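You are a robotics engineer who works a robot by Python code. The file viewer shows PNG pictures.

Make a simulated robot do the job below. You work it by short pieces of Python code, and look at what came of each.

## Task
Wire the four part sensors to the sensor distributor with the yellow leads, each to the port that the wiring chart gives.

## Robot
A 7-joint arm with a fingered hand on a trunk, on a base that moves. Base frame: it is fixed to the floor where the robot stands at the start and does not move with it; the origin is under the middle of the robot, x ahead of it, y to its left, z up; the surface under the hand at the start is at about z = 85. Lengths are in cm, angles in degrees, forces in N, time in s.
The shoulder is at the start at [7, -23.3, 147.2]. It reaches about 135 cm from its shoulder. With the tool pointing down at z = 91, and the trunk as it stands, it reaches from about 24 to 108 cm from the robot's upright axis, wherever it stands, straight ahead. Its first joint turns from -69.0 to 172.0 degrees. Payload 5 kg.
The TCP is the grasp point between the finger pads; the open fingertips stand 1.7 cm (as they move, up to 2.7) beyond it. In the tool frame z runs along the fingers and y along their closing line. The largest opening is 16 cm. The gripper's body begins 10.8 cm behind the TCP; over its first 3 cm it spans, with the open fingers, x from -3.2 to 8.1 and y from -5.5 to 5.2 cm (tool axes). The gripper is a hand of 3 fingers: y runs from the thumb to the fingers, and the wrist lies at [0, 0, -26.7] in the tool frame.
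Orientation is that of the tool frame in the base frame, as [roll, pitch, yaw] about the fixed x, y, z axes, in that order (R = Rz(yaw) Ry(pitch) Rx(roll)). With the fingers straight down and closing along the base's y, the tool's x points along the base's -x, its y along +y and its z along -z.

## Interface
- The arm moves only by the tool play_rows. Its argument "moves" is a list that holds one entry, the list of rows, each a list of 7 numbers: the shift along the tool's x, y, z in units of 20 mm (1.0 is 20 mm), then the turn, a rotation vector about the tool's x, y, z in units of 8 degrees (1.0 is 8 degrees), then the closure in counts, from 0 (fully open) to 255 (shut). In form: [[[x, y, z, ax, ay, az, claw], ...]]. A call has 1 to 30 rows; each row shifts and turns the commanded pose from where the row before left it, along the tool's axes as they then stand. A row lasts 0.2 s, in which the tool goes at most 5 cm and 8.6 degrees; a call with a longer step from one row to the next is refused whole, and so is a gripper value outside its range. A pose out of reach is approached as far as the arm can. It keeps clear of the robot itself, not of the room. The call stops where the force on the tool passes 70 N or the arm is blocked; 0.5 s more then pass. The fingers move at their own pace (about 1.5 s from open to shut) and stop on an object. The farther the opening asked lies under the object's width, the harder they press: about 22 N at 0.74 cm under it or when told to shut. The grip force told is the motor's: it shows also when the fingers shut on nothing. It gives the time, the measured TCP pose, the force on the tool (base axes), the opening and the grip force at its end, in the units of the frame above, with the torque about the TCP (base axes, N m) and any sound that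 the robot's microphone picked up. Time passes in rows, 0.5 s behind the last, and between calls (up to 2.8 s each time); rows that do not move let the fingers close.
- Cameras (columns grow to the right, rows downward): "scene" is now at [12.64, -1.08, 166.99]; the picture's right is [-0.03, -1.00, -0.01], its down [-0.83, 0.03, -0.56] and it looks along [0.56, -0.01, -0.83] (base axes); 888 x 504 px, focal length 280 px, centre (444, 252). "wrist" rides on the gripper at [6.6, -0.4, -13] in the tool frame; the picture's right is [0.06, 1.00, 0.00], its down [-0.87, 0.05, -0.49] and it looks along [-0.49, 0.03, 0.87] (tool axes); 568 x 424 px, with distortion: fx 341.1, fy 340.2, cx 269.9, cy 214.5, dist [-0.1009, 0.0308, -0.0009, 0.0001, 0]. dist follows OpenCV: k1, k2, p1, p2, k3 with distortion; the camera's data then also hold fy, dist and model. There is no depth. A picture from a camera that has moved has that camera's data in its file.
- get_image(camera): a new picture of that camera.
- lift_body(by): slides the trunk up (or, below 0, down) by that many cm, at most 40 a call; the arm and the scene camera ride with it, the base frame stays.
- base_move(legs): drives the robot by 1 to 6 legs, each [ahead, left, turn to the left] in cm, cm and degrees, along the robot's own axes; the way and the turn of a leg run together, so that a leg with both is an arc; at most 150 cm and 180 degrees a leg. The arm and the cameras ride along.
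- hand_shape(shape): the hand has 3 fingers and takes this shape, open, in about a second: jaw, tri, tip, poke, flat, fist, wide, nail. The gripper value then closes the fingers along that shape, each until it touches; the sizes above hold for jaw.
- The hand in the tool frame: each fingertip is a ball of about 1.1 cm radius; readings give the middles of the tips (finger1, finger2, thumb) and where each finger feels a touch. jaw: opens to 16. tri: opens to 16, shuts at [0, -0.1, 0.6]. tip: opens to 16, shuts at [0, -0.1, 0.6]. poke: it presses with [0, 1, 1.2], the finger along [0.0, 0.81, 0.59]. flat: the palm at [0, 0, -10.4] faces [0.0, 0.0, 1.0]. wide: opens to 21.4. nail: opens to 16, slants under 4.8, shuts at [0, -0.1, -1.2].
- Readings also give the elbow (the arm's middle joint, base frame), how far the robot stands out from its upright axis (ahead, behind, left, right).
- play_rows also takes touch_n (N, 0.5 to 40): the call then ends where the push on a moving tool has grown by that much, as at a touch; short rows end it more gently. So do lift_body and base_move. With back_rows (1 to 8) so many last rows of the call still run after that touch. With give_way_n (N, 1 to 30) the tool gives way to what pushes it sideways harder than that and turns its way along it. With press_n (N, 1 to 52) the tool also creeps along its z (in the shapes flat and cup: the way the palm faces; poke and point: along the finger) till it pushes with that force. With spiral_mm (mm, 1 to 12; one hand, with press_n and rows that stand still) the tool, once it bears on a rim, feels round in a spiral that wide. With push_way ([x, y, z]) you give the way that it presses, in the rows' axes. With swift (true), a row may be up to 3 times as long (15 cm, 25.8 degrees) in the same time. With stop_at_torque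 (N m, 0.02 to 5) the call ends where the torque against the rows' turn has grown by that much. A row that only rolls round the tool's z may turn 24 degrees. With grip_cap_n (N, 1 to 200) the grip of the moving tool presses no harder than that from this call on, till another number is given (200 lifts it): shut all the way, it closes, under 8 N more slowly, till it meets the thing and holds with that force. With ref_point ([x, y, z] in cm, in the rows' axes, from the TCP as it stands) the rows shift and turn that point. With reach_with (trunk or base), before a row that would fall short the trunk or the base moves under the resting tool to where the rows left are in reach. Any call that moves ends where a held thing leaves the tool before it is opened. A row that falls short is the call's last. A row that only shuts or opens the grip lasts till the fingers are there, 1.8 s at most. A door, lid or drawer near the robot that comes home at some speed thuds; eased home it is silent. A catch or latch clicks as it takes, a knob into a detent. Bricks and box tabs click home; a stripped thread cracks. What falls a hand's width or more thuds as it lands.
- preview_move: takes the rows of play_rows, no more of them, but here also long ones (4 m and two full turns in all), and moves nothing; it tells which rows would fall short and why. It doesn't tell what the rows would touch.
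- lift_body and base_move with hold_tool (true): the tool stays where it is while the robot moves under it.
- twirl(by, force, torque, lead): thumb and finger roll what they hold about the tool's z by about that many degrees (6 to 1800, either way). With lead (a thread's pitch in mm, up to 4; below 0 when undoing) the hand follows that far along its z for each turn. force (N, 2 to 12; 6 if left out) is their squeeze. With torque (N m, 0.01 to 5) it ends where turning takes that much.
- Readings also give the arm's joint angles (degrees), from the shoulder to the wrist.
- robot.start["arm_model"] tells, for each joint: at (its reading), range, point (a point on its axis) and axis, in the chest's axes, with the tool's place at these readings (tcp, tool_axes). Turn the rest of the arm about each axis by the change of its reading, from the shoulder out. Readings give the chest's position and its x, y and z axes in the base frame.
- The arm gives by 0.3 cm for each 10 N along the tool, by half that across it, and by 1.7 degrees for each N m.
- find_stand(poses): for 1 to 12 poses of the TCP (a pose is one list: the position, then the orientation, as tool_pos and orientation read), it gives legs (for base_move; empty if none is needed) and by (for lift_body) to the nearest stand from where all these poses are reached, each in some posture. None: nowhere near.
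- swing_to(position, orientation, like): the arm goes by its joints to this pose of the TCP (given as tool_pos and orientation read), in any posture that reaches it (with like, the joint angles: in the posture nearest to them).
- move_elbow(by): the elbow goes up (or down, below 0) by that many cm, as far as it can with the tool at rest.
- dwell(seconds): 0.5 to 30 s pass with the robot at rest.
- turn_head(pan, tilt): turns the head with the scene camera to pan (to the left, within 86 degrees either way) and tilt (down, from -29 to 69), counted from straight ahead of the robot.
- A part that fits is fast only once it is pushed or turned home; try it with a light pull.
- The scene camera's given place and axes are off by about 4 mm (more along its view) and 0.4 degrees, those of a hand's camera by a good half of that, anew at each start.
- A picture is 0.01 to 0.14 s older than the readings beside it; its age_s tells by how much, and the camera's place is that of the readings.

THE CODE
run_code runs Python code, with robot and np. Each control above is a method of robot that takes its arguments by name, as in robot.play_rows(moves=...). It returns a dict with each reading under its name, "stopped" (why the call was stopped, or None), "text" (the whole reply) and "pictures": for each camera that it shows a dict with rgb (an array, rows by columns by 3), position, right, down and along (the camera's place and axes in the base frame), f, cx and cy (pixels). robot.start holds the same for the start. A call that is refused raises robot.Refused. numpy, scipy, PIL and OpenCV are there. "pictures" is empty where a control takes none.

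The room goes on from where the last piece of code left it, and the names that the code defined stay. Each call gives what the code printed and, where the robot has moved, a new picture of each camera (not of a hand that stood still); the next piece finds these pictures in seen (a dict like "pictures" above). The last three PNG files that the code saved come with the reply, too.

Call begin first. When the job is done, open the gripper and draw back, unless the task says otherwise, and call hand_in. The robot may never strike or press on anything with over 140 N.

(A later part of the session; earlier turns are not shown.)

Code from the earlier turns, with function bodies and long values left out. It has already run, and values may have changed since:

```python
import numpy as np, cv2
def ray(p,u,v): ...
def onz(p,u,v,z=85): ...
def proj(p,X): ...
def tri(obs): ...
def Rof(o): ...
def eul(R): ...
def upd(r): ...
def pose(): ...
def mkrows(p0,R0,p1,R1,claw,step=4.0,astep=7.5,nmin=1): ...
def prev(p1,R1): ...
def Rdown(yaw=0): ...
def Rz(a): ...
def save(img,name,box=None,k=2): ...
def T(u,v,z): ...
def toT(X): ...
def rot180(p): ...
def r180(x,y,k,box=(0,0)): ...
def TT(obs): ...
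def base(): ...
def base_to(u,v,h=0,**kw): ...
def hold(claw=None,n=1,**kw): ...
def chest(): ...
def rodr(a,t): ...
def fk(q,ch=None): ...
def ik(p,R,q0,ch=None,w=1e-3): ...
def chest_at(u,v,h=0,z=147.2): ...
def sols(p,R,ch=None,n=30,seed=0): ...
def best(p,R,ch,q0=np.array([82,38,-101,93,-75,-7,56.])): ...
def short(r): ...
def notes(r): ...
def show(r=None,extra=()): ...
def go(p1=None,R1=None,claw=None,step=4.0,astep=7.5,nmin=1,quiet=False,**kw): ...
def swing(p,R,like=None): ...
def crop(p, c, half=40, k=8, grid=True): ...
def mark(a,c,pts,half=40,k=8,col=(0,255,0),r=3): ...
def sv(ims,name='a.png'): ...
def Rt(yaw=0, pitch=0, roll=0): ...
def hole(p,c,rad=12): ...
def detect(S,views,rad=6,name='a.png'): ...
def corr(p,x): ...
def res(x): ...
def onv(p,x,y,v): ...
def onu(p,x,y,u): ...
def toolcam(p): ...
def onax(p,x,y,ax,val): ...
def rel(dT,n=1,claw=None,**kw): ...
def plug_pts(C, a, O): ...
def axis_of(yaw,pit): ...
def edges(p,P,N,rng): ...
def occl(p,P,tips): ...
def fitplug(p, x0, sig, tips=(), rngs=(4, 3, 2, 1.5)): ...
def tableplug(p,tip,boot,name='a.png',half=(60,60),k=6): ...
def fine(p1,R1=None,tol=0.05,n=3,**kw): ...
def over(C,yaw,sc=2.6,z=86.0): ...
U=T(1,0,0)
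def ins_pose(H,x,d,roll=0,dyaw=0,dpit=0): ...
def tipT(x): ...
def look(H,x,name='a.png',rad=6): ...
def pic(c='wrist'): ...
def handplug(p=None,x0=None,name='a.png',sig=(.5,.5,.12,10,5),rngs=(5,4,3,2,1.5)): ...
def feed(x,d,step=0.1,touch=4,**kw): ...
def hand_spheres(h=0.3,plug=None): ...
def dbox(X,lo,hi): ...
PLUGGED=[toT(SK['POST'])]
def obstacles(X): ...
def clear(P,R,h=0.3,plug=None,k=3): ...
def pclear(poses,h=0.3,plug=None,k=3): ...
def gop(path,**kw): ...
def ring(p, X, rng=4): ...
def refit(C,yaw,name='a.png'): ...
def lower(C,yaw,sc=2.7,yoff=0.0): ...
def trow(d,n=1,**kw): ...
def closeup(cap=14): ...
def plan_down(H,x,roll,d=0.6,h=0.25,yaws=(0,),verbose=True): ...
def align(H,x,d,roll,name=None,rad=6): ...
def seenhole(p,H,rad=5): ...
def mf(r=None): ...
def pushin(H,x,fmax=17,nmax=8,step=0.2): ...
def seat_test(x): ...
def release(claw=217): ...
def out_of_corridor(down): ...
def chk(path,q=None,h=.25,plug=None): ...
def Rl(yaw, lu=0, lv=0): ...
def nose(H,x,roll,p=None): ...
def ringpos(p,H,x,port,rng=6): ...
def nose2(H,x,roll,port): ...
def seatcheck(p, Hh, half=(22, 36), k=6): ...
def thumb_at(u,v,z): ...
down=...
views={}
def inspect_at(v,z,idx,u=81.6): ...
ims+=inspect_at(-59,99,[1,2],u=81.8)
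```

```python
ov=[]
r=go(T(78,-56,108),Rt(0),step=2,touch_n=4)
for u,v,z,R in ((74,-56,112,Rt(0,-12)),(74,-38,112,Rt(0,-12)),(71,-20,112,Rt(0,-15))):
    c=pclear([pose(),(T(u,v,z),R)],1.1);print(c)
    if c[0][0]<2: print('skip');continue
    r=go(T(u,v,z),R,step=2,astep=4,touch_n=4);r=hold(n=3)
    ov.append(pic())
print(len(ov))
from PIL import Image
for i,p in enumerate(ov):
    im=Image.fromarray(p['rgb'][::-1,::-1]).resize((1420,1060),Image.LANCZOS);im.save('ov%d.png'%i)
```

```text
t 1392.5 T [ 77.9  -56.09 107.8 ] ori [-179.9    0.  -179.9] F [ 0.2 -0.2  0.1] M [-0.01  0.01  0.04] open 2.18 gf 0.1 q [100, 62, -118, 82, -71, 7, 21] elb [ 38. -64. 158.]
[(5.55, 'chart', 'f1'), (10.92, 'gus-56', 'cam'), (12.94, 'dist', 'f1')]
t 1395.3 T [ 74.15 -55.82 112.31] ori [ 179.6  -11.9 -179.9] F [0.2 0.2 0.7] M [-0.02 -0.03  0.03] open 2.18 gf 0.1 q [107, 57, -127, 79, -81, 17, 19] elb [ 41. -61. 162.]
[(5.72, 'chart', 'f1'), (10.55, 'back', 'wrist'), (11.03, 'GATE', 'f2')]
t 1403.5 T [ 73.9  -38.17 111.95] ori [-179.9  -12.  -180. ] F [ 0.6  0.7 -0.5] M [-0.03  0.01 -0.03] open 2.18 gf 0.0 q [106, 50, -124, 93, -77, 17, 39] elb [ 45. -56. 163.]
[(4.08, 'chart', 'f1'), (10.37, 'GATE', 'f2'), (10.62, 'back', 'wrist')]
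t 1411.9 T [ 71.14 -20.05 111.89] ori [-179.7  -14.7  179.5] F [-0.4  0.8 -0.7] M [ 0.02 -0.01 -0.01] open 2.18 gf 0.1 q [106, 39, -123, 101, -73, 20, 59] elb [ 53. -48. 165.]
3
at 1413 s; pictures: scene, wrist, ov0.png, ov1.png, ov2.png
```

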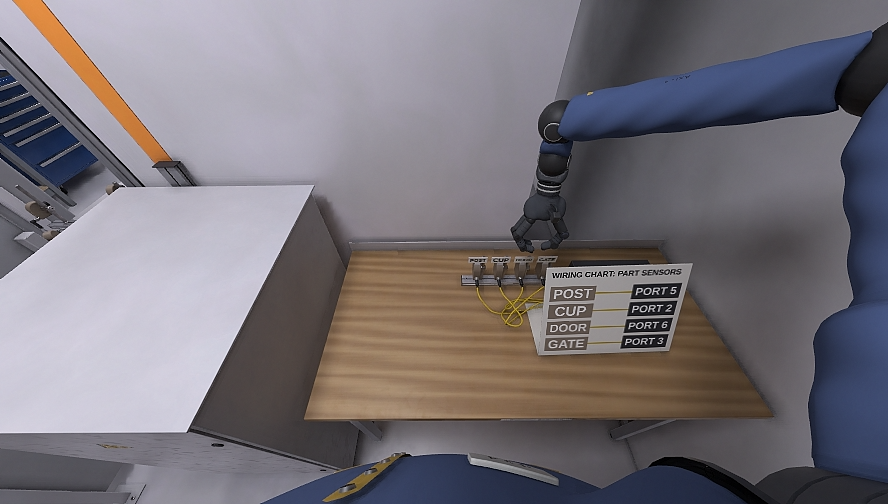

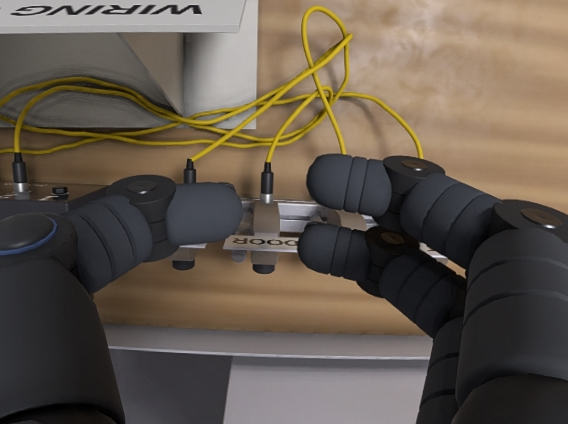

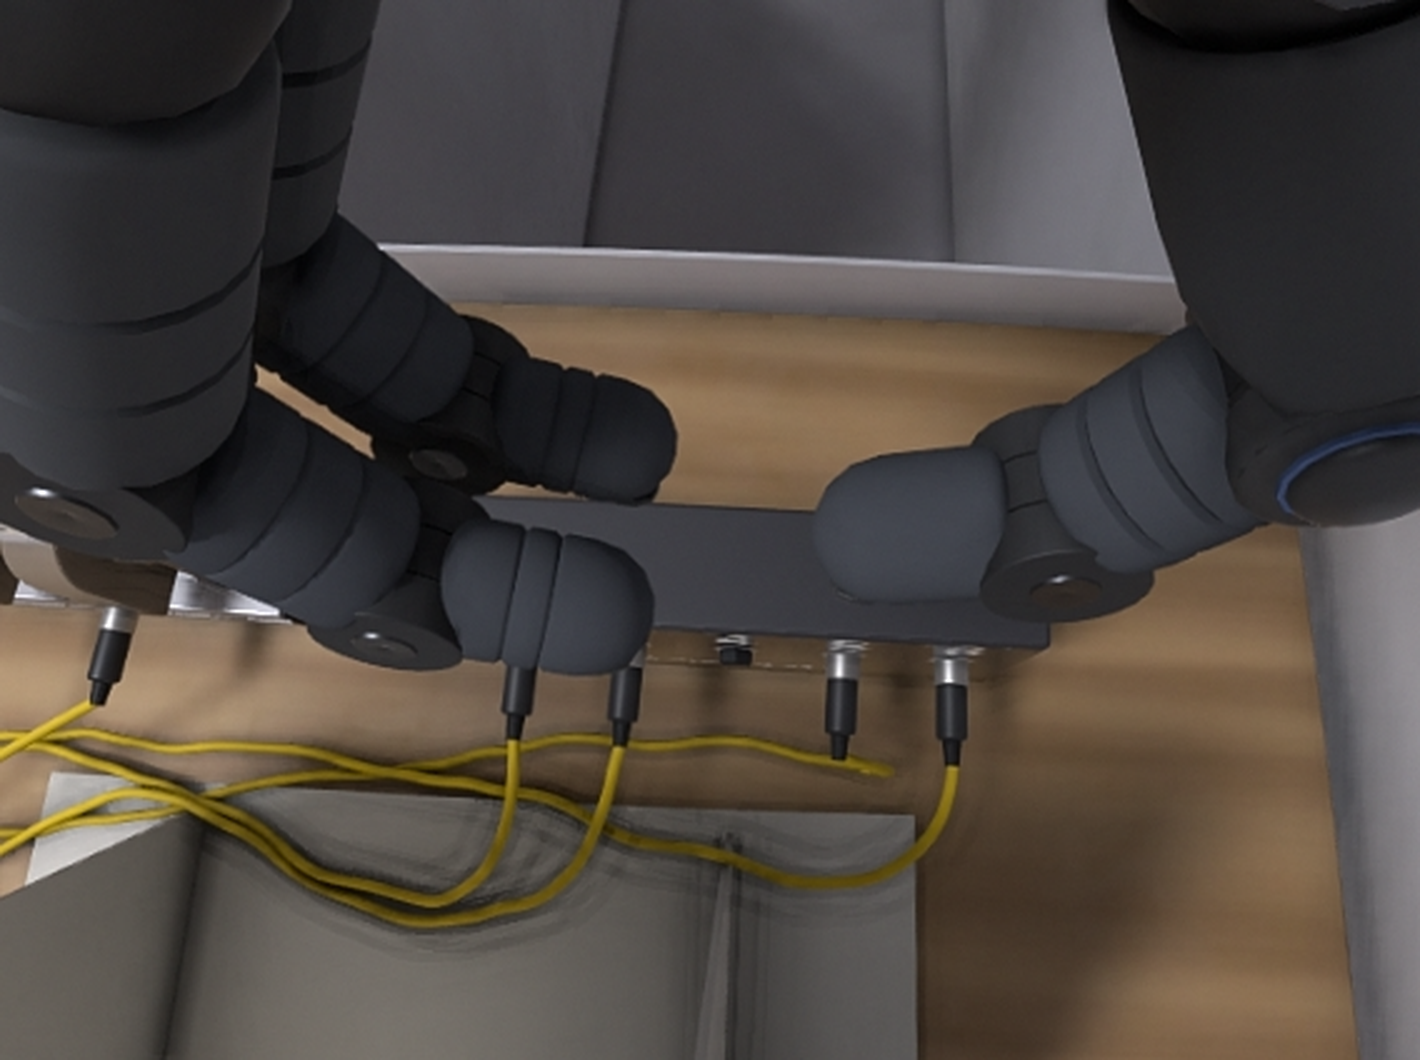

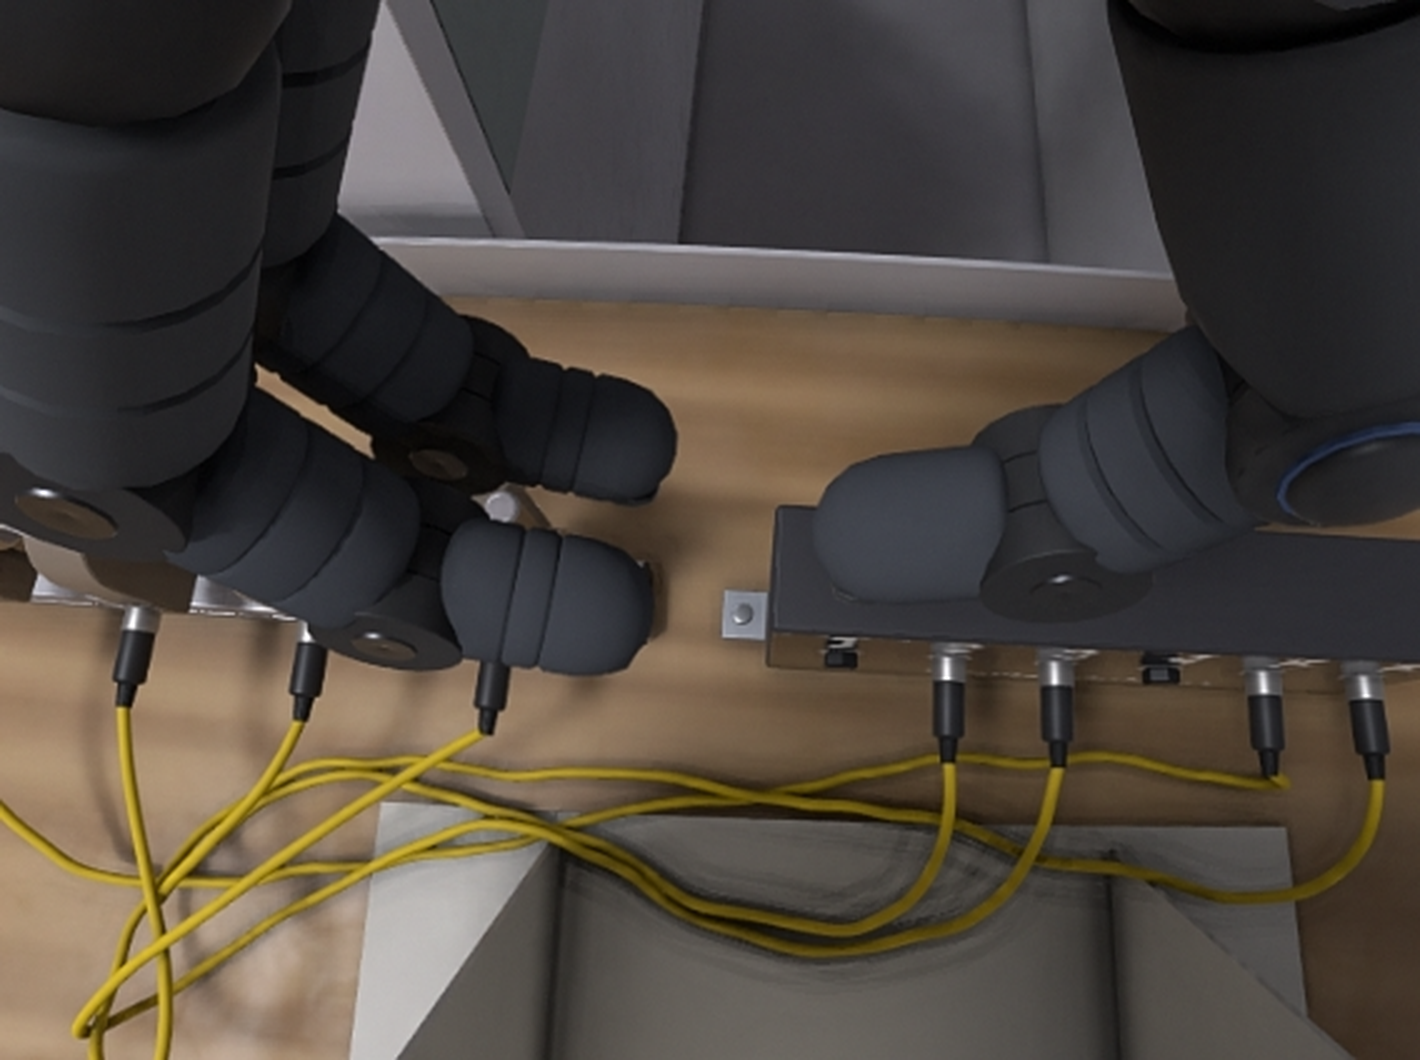

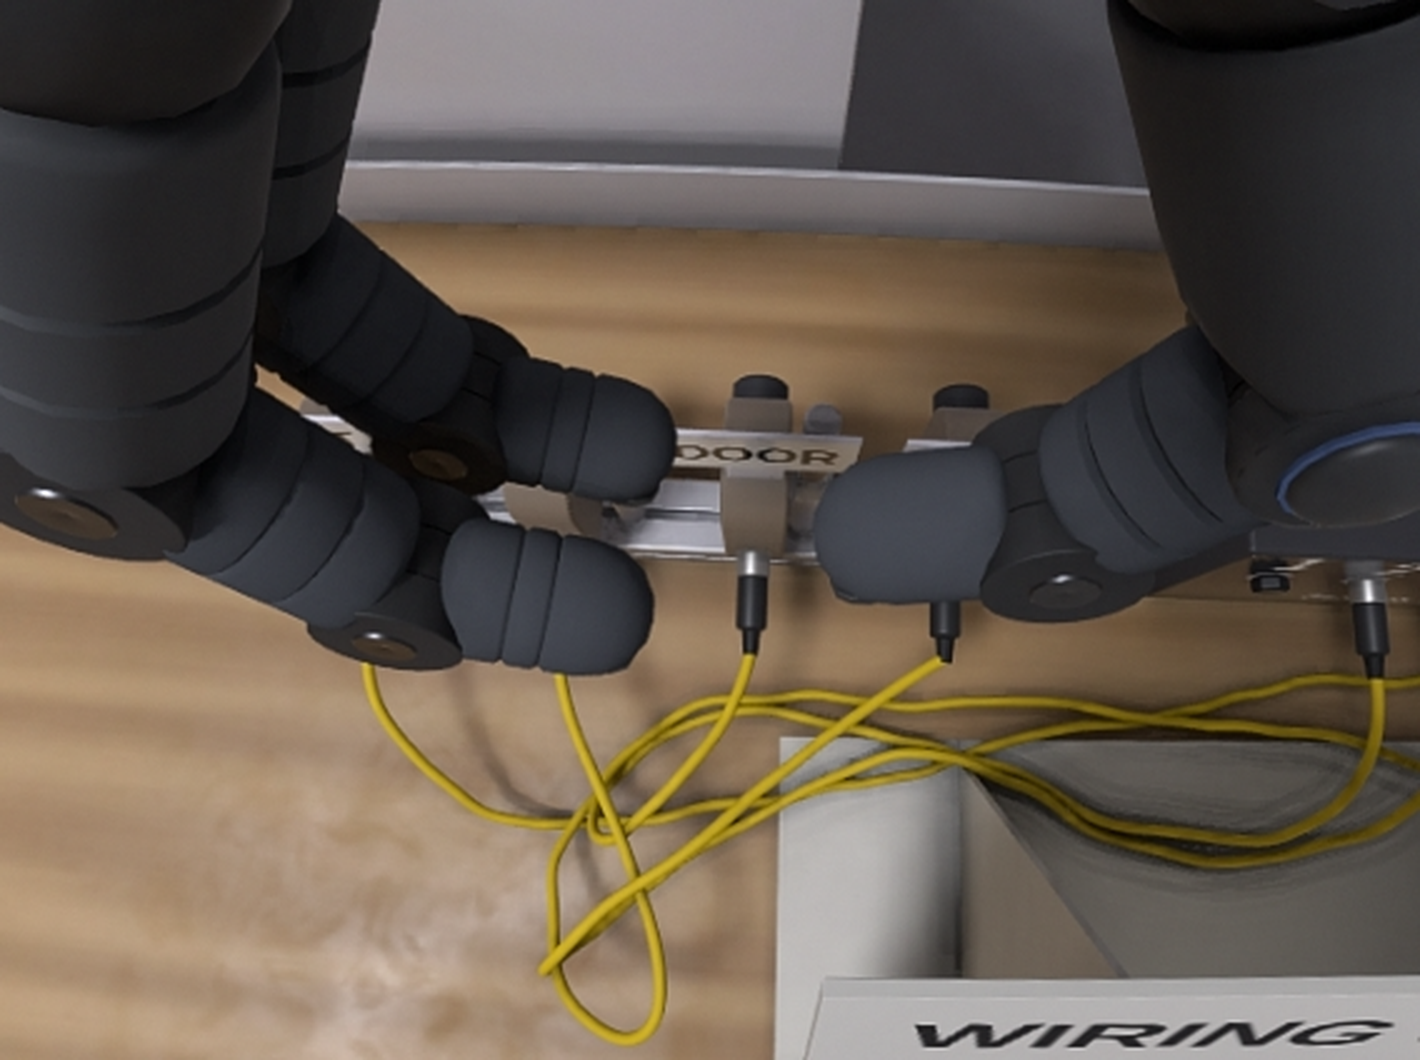

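```python
Hc=T(75.98,-12.0,91.23)
xs=np.array([-2.6,-0.47,-0.8,184.0,-5.0])
Pg,Rg=ins_pose(Hc,xs,-0.9,0)
print(toT(Pg))
PL0=list(PLUGGED)
dn=[(T(71,-11.8,108),Rt(0,-12)),(T(70.8,-11.8,99),Rt(2,-12)),(T(71.3,-11.75,95.5),Rg),(Pg+T(-0.5,0,2.6),Rg)]
pp=[pose()]+dn
for a,b in zip(pp[:-1],pp[1:]): print(np.round(toT(b[0]),1),pclear([a,b],1.1,None,3))
print(clear(Pg,Rg,1.1,None,5))
r=gop(dn,step=1.0,astep=3,touch_n=3);r=hold(n=3);show()
p=pic();sv([seatcheck(p,Hc,(40,60),7)])
```

```text
[ 73.19 -11.71  90.66]
[ 71.  -11.8 108. ] [(5.02, 'chart', 'th'), (7.52, 'CUP', 'f2'), (7.8, 'POST', 'f2')]
[ 70.8 -11.8  99. ] [(3.18, 'POST', 'f2'), (3.4, 'CUP', 'f2'), (4.13, 'DOOR', 'th')]
[ 71.3 -11.8  95.5] [(2.47, 'CUP', 'f2'), (2.53, 'POST', 'f2'), (3.24, 'DOOR', 'th')]
[ 72.7 -11.7  93.3] [(0.58, 'POST', 'f2'), (1.16, 'DOOR', 'th'), (1.29, 'CUP', 'f2')]
[(-0.18, 'POST', 'f2'), (0.18, 'DOOR', 'th'), (0.26, 'CUP', 'blk'), (0.32, 'plug-12', 'th'), (1.62, 'plug-4', 'f2')]
t 1424.8 T [ 72.64 -11.61  93.37] ori [-180.    -4.9 -175.9] F [ 0.1 -0.   1. ] M [-0.01 -0.03  0.  ] open 2.18 gf 0.1 q [93, 31, -125, 99, -59, 2, 62] elb [ 58. -42. 153.] mean force: [-0.14, 0.36, 0.11]
at 1425 s; pictures: scene, wrist, a.png
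```

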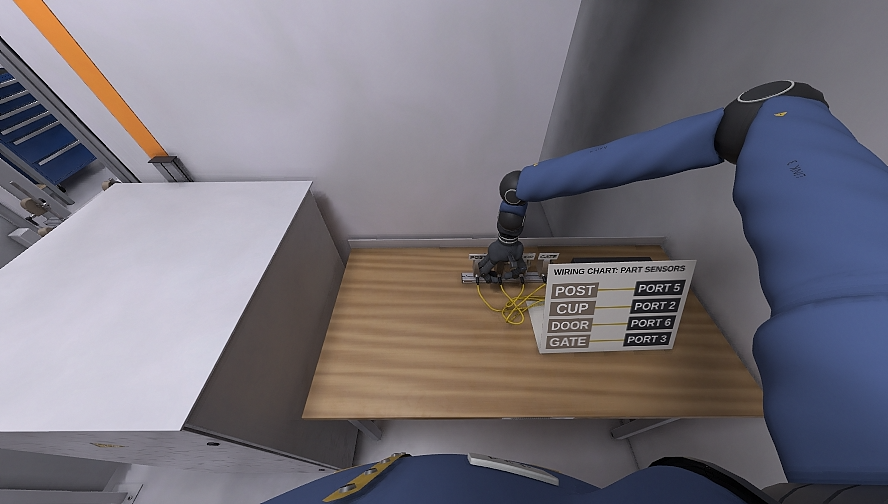

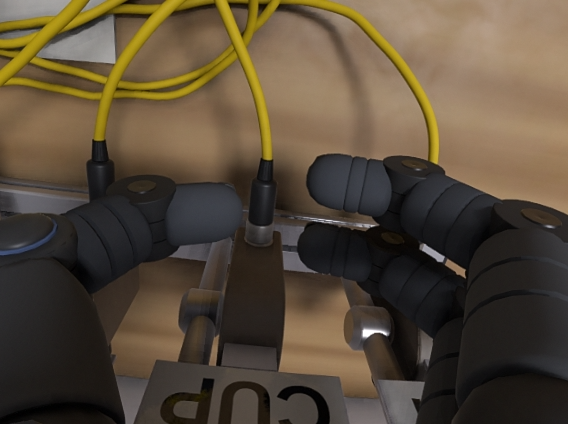

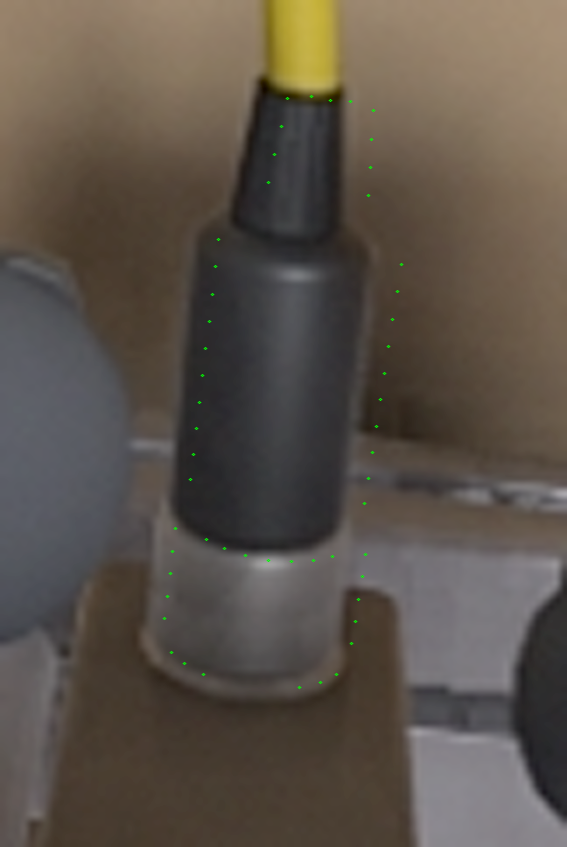

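```python
Hc=T(75.98,-12.14,91.23)
Pg,Rg=ins_pose(Hc,xs,-0.85,0)
r=gop([(Pg+T(-0.15,0,2.0),Rg),(Pg,Rg)],step=0.4,astep=2,touch_n=2.5);r=hold(n=3);show()
p=pic();a=seatcheck(p,Hc,(40,60),7)
pts,_,_=plug_pts(xs[:3],axis_of(*xs[3:]),toolcam(p)['position'])
b=crop(p,(268,225),(40,60),7);mark(b,(268,225),proj(toolcam(p),pts),(40,60),7,r=1)
sv([a,b])
```

```text
t 1428.3 T [ 73.24 -11.79  90.73] ori [ 179.9   -5.4 -176.1] F [-0.4 -0.5  0.2] M [-0.01 -0.02  0.02] open 2.18 gf 0.1 q [91, 30, -125, 96, -58, 2, 60] elb [ 58. -41. 151.] mean force: [-0.08, 0.0, 0.24]
at 1428 s; pictures: scene, wrist, a.png
```

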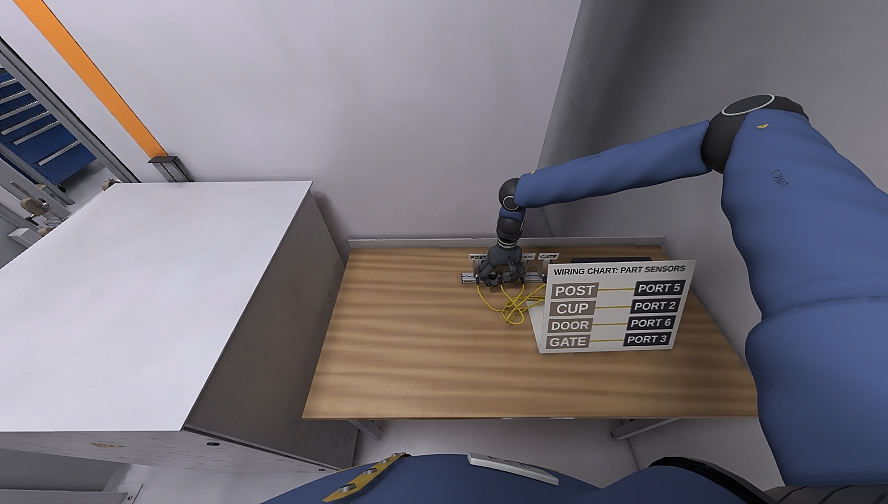

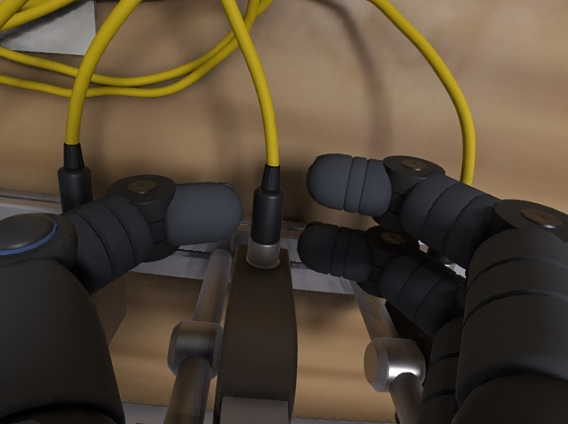

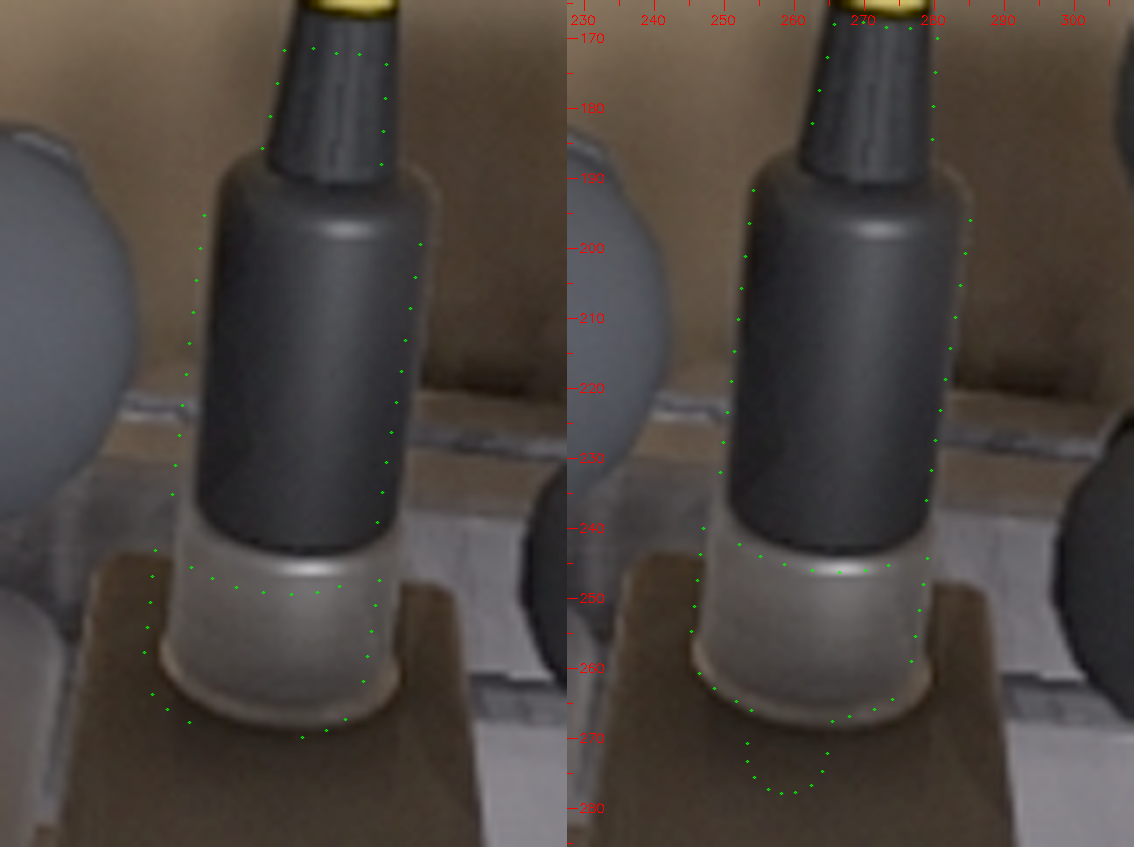

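```python
p0=p
r=hold(240,n=2,grip_cap_n=14);show()
r=hold(255,n=3);r=hold(n=3);show();print(notes(r))
p1=pic()
ok=pushin(Hc,xs,fmax=12,step=0.1,nmax=8)
p2=pic()
sv([crop(q,(262,245),(25,30),10) for q in (p0,p1,p2)],'b.png')
```

```text
t 1430.0 T [ 73.23 -11.8   90.73] ori [ 179.9   -5.4 -176.1] F [ 0.2 -0.9  0.3] M [-0.   -0.01  0.  ] open 0.81 gf 1.7 q [91, 30, -125, 96, -58, 2, 60] elb [ 58. -41. 151.] mean force: [-0.03, 0.01, 0.04] touch: [-, [-1.59, 0.5, -0.91], [-0.56, -0.56, -0.49]]
t 1431.7 T [ 73.22 -11.8   90.73] ori [-180.    -5.4 -176.1] F [-1.7 -1.8  0.9] M [ 0.   -0.03 -0.02] open 0.51 gf 14.1 q [91, 30, -125, 96, -58, 2, 60] elb [ 58. -41. 151.] mean force: [-0.26, -0.57, 0.5] touch: [[0.91, 0.5, -0.36], [-1.35, 0.46, -0.66], [-0.55, -0.63, -0.41]]
['mean force: [-0.26, -0.57, 0.5]', 'touch: [[0.91, 0.5, -0.36], [-1.35, 0.46, -0.66], [-0.55, -0.63, -0.41]]']
tip [ 76.93 -12.09  91.24] F [-3.14 -0.46  0.65] gf 14.6 0.48 [[0.9, 0.5, -0.42], [-1.42, 0.5, -0.73], [-0.62, -0.62, -0.35]] []
tip [ 76.96 -12.14  91.18] F [-3.46 -1.14  1.75] gf 14.3 0.48 [[0.88, 0.49, -0.27], [-1.28, 0.5, -0.73], [-0.57, -0.66, -0.43]] []
tip [ 76.97 -12.16  91.19] F [-5.41 -1.37  0.11] gf 14.5 0.48 [[0.93, 0.5, -0.33], [-1.34, 0.54, -0.68], [-0.65, -0.55, -0.44]] []
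tip [ 77.04 -12.19  91.3 ] F [-7.73  0.46  1.4 ] gf 13.9 0.47 [[0.98, 0.54, -0.31], [-1.35, 0.42, -0.77], [-0.54, -0.62, -0.4]] []
tip [ 76.99 -12.06  91.2 ] F [-9.66 -0.45  0.6 ] gf 14.4 0.47 [[1.04, 0.49, -0.28], [-1.31, 0.49, -0.78], [-0.61, -0.55, -0.35]] []
tip [ 77.03 -12.1   91.22] F [-10.28   0.2    1.34] gf 14.0 0.47 [[1.15, 0.49, -0.27], [-1.41, 0.57, -0.74], [-0.52, -0.68, -0.43]] []
tip [ 77.03 -12.33  91.35] F [-11.49  -1.15   1.9 ] gf 14.0 0.42 [[1.31, 0.46, -0.3], [-1.5, 0.61, -0.81], [-0.57, -0.66, -0.49]] []
tip [ 77.16 -12.32  91.28] F [-11.35  -1.15  -0.21] gf 13.5 0.39 [[1.21, 0.52, -0.24], [-1.66, 0.59, -0.88], [-0.59, -0.6, -0.35]] []
at 1444 s; pictures: scene, wrist, a.png, b.png
```

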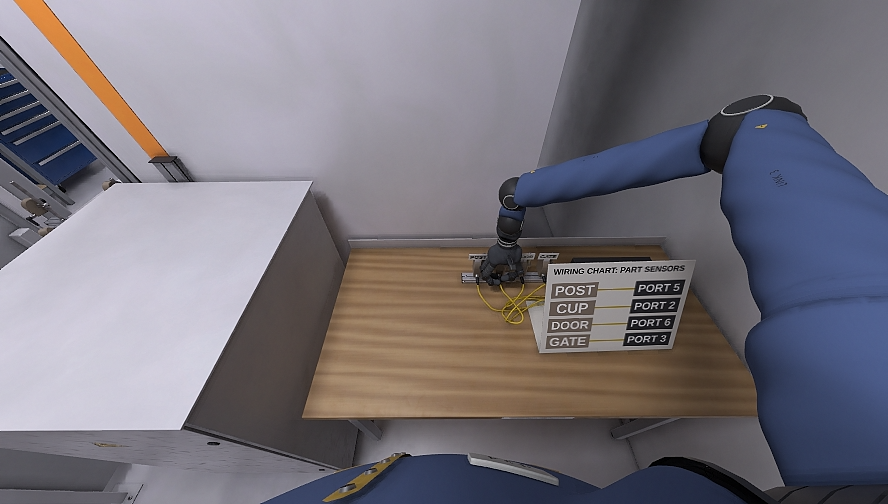

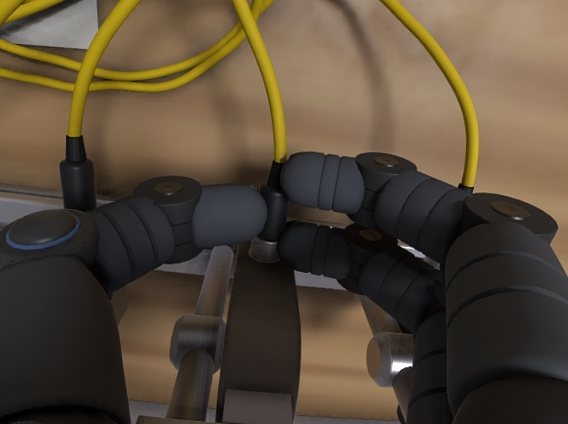

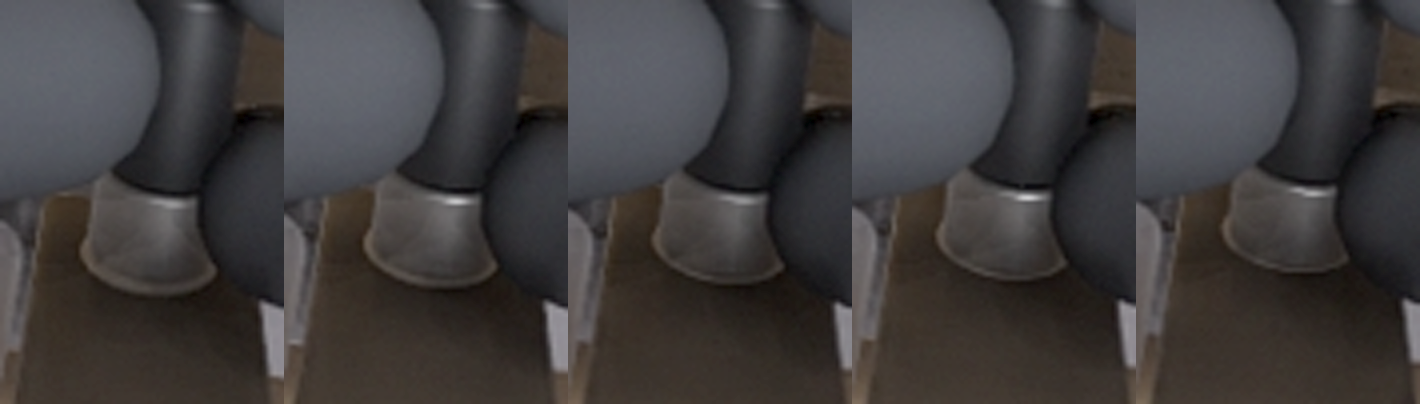

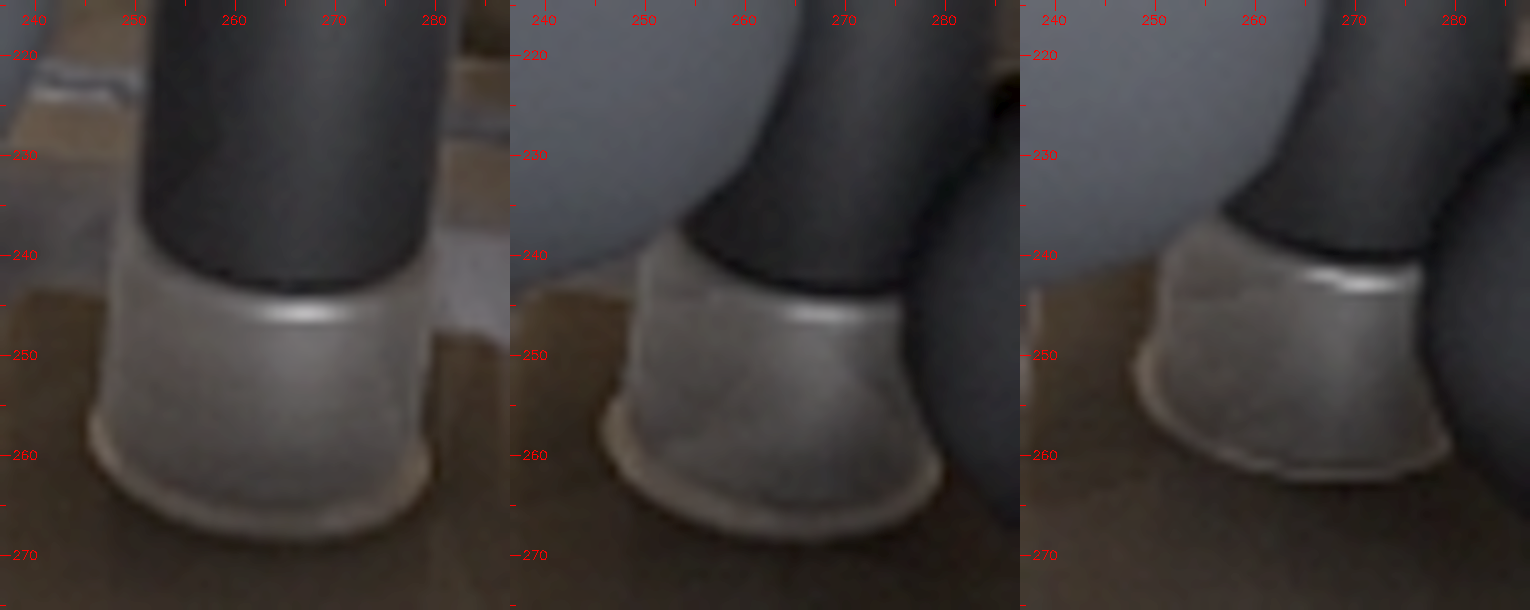

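```python
for i in range(8):
    m=mf()
    if m[0]>-3: break
    r=rel([-0.15 if m[0]<-7 else -0.07,0,0],2);r=hold(n=3);print(tipT(xs),mf(),[l for l in notes(r) if not l.startswith(('touch','mean'))])
r=hold(222);r=hold(n=2);show()
p3=pic()
r=rel([-0.4,0,0],2,touch_n=4)
if not r['stopped']: r=trow([0,0,-2.4],6,touch_n=4)
show()
p4=pic()
sv([crop(p0,(262,245),(25,30),10),crop(p3,(262,245),(25,30),10),crop(p4,(262,225),(25,30),10)])
```

```text
[ 77.16 -12.32  91.28] [-8.88 -1.25  0.33] []
[ 77.16 -12.33  91.29] [-6.36 -0.84 -0.06] []
[ 77.15 -12.33  91.3 ] [-3.57 -0.8   0.35] []
[ 77.15 -12.33  91.3 ] [-3.22 -0.39 -0.03] []
[ 77.14 -12.32  91.31] [-1.09 -0.71 -0.54] []
t 1451.8 T [ 73.42 -11.88  90.83] ori [ 179.8   -5.2 -175.9] F [-0.1  0.9  0.2] M [-0.01 -0.04  0.05] open 2.19 gf 0.0 q [91, 30, -125, 96, -58, 2, 60] elb [ 58. -41. 151.] mean force: [-0.85, -0.34, -0.04] touch: [-, [-2.64, 6.59, -4.84], -]
t 1454.1 T [ 73.24 -11.94  93.17] ori [ 179.7   -5.2 -176.1] F [-0.3  0.1  1.2] M [-0.   -0.04 -0.01] open 2.05 gf 0.0 q [94, 31, -125, 98, -59, 4, 61] elb [ 57. -42. 153.]
at 1454 s; pictures: scene, wrist, a.png
```

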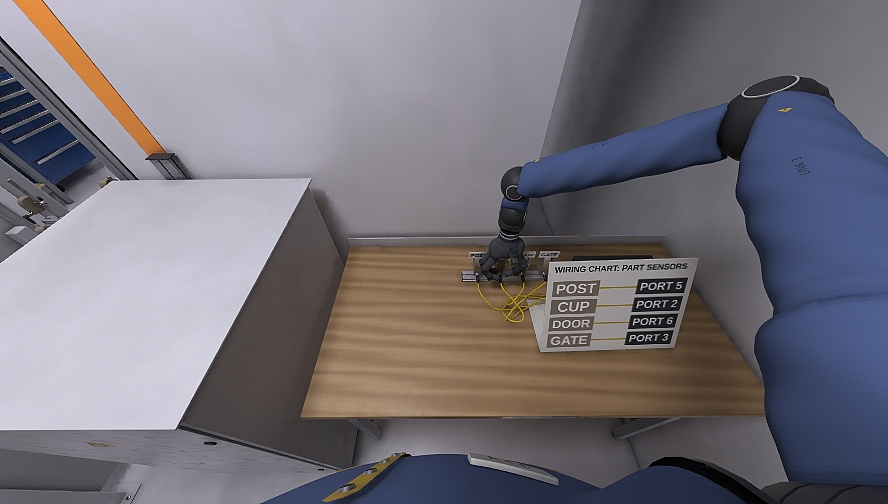

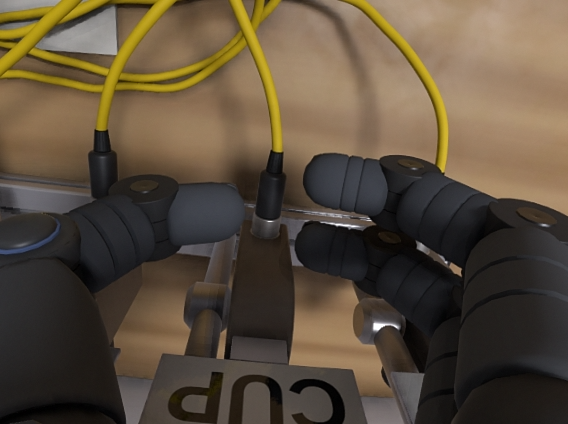

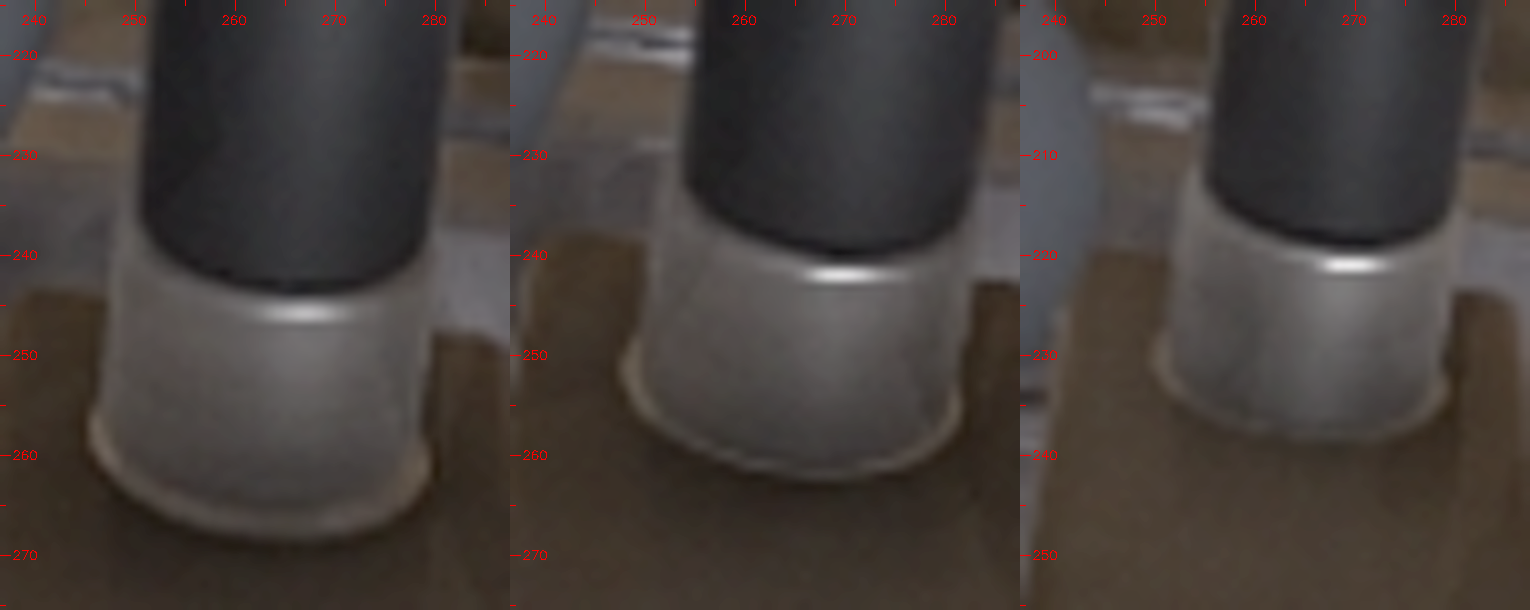

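```python
r=gop(dn[::-1][1:],step=1.0,astep=3,touch_n=4);show()
r=go(T(81.4,-8,108),Rt(0),step=2,touch_n=4)
ims=inspect_at(-8,104,[5,0],u=81.4)
ims2=inspect_at(-24.2,104,[7,3],u=81.4)
sv(ims2+ims)
```

```text
t 1461.7 T [ 70.87 -11.7  108.09] ori [-179.9  -11.8  179.8] F [-0.5 -0.6 -0.1] M [0.02 0.   0.  ] open 2.05 gf 0.0 q [104, 33, -121, 104, -70, 17, 68] elb [ 55. -44. 161.]
t 1466.5 T [ 81.43  -8.02 107.98] ori [-179.9   -0.1 -180. ] F [-0.4  0.9  0. ] M [0.   0.04 0.  ] open 2.05 gf 0.1 q [104, 28, -121, 96, -65, 9, 66] elb [ 58. -39. 161.]
[(2.88, 'POST', 'f1'), (3.7, 'CUP', 'f1'), (5.63, 'DOOR', 'th')]
t 1469.1 T [ 81.53  -7.96 103.88] ori [-179.9   -0.1 -180. ] F [-0.3  0.2 -0.7] M [ 0.02  0.   -0.01] open 2.05 gf 0.1 q [100, 28, -121, 94, -64, 7, 66] elb [ 59. -39. 159.] mean force: [0.01, -0.03, 0.14]
[(2.83, 'CUP', 'f1'), (2.83, 'POST', 'f1'), (2.86, 'DOOR', 'f1')]
t 1476.7 T [ 81.24 -24.29 103.84] ori [ 179.6   -0.2 -179.9] F [-0.2 -0.2 -0.4] M [-0.01 -0.04 -0.01] open 2.05 gf 0.1 q [103, 40, -126, 95, -62, 8, 53] elb [ 52. -49. 160.] mean force: [-0.07, -0.21, -0.16]
at 1477 s; pictures: scene, wrist, a.png
```

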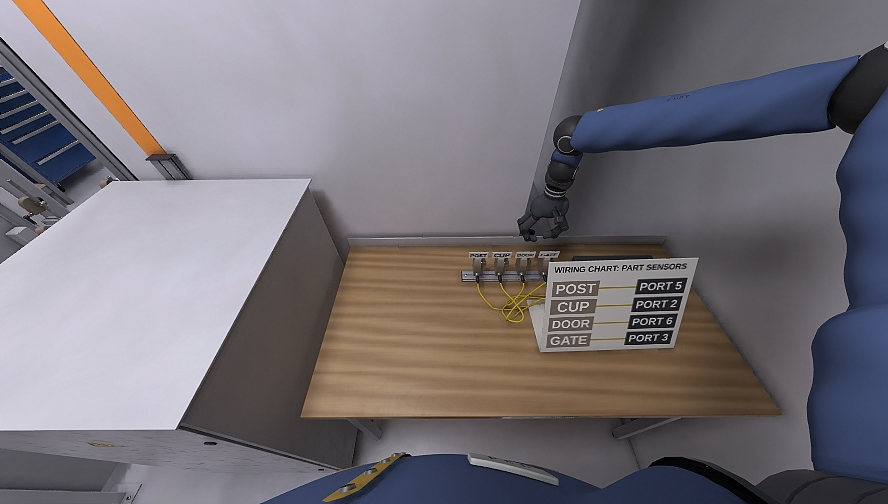

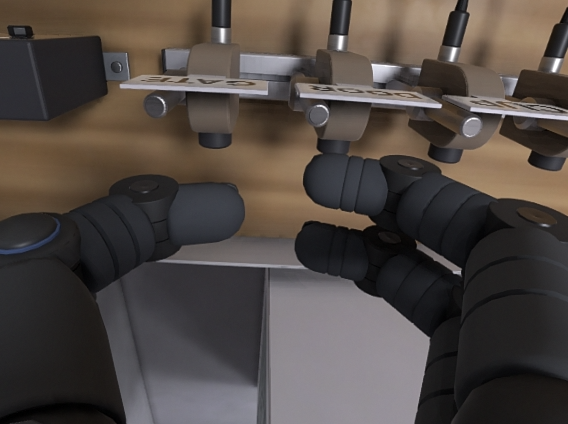

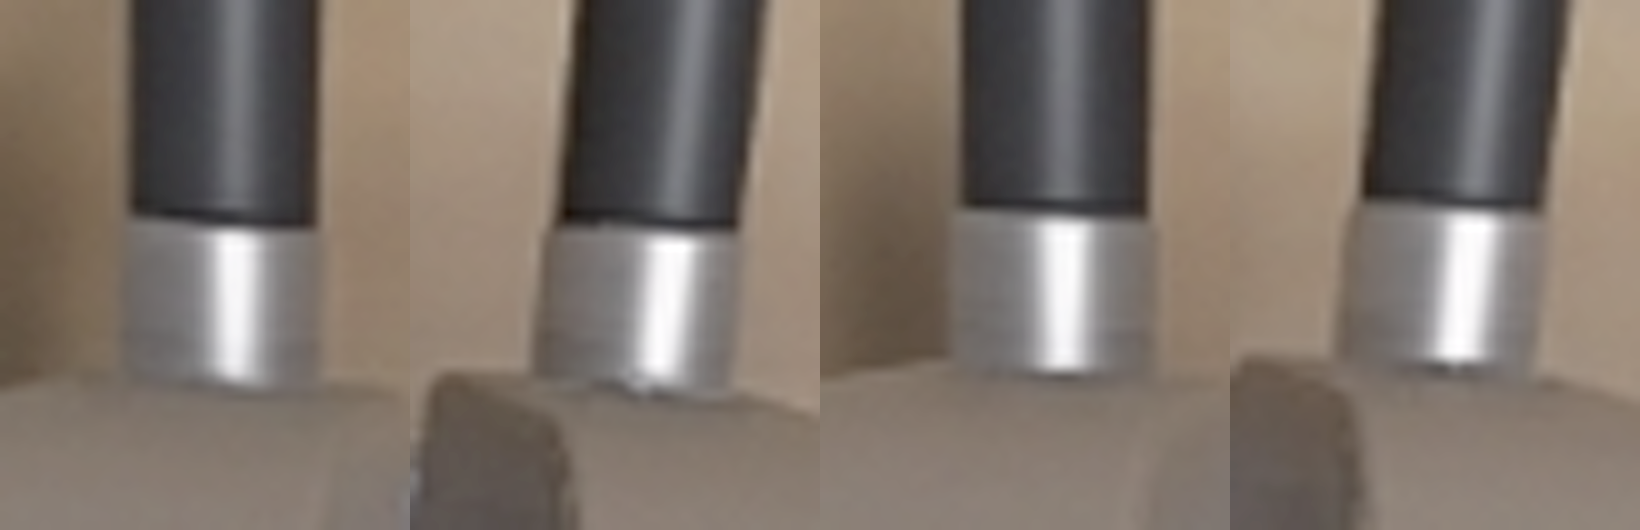

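```python
path=[(T(79,-22,120),Rt(0)),(T(70,0,124),Rt(0)),(T(55,8,124),Rt(0))]
print(pclear([pose()]+path,1.1))
r=gop(path,step=2.5,astep=4,touch_n=5);show()
r=hold(0,n=2);r=robot.dwell(seconds=3);print(r['text'][:400])
ps=pic('scene')
cs=[T(49.6,-22,85),T(50.9,-63,85),T(64.7,-21.7,113),T(65.9,-63.7,113)]
a=crop(ps,(575,300),(130,75),5,False);mark(a,(575,300),proj(ps,cs),(130,75),5,(255,0,0),r=3)
sv([a])
Image.fromarray(robot.start['pictures']['scene']['rgb']).save('start.png')
```

```text
[(2.69, 'DOOR', 'f1'), (3.48, 'GATE', 'th'), (5.19, 'CUP', 'f1')]
t 1500.9 T [ 55.01   8.06 124.31] ori [180.   -0.2 179.9] F [ 0.1 -1.   1.1] M [-0.01  0.    0.  ] open 2.05 gf 0.0 q [115, 21, -106, 129, -71, 14, 107] elb [ 57. -32. 173.]
t: 1505.7
tool_pos: [50.58, 23.17, 124.32]
orientation: [179.9, -0.3, -163.8]
wrist_force: [0.0, -0.3, 0.1]
mean force: [-0.06, -0.04, 0.11]
moment: [0.03, 0.02, 0.0]
opening: 15.93
gripper_force: 0.1
shape: nail
fingertips: [[1.46, 9.03, 0.62], [-1.48, 9.15, 0.63], [0.07, -9.17, 0.49]]
joint angles: [114.6, 21.1, -105.7, 129.0, -70.7, 13.7, 106.9]
elbow: [64.06, -15.26, 173.23]
trunk travel left
at 1506 s; pictures: scene, wrist, a.png, start.png
```

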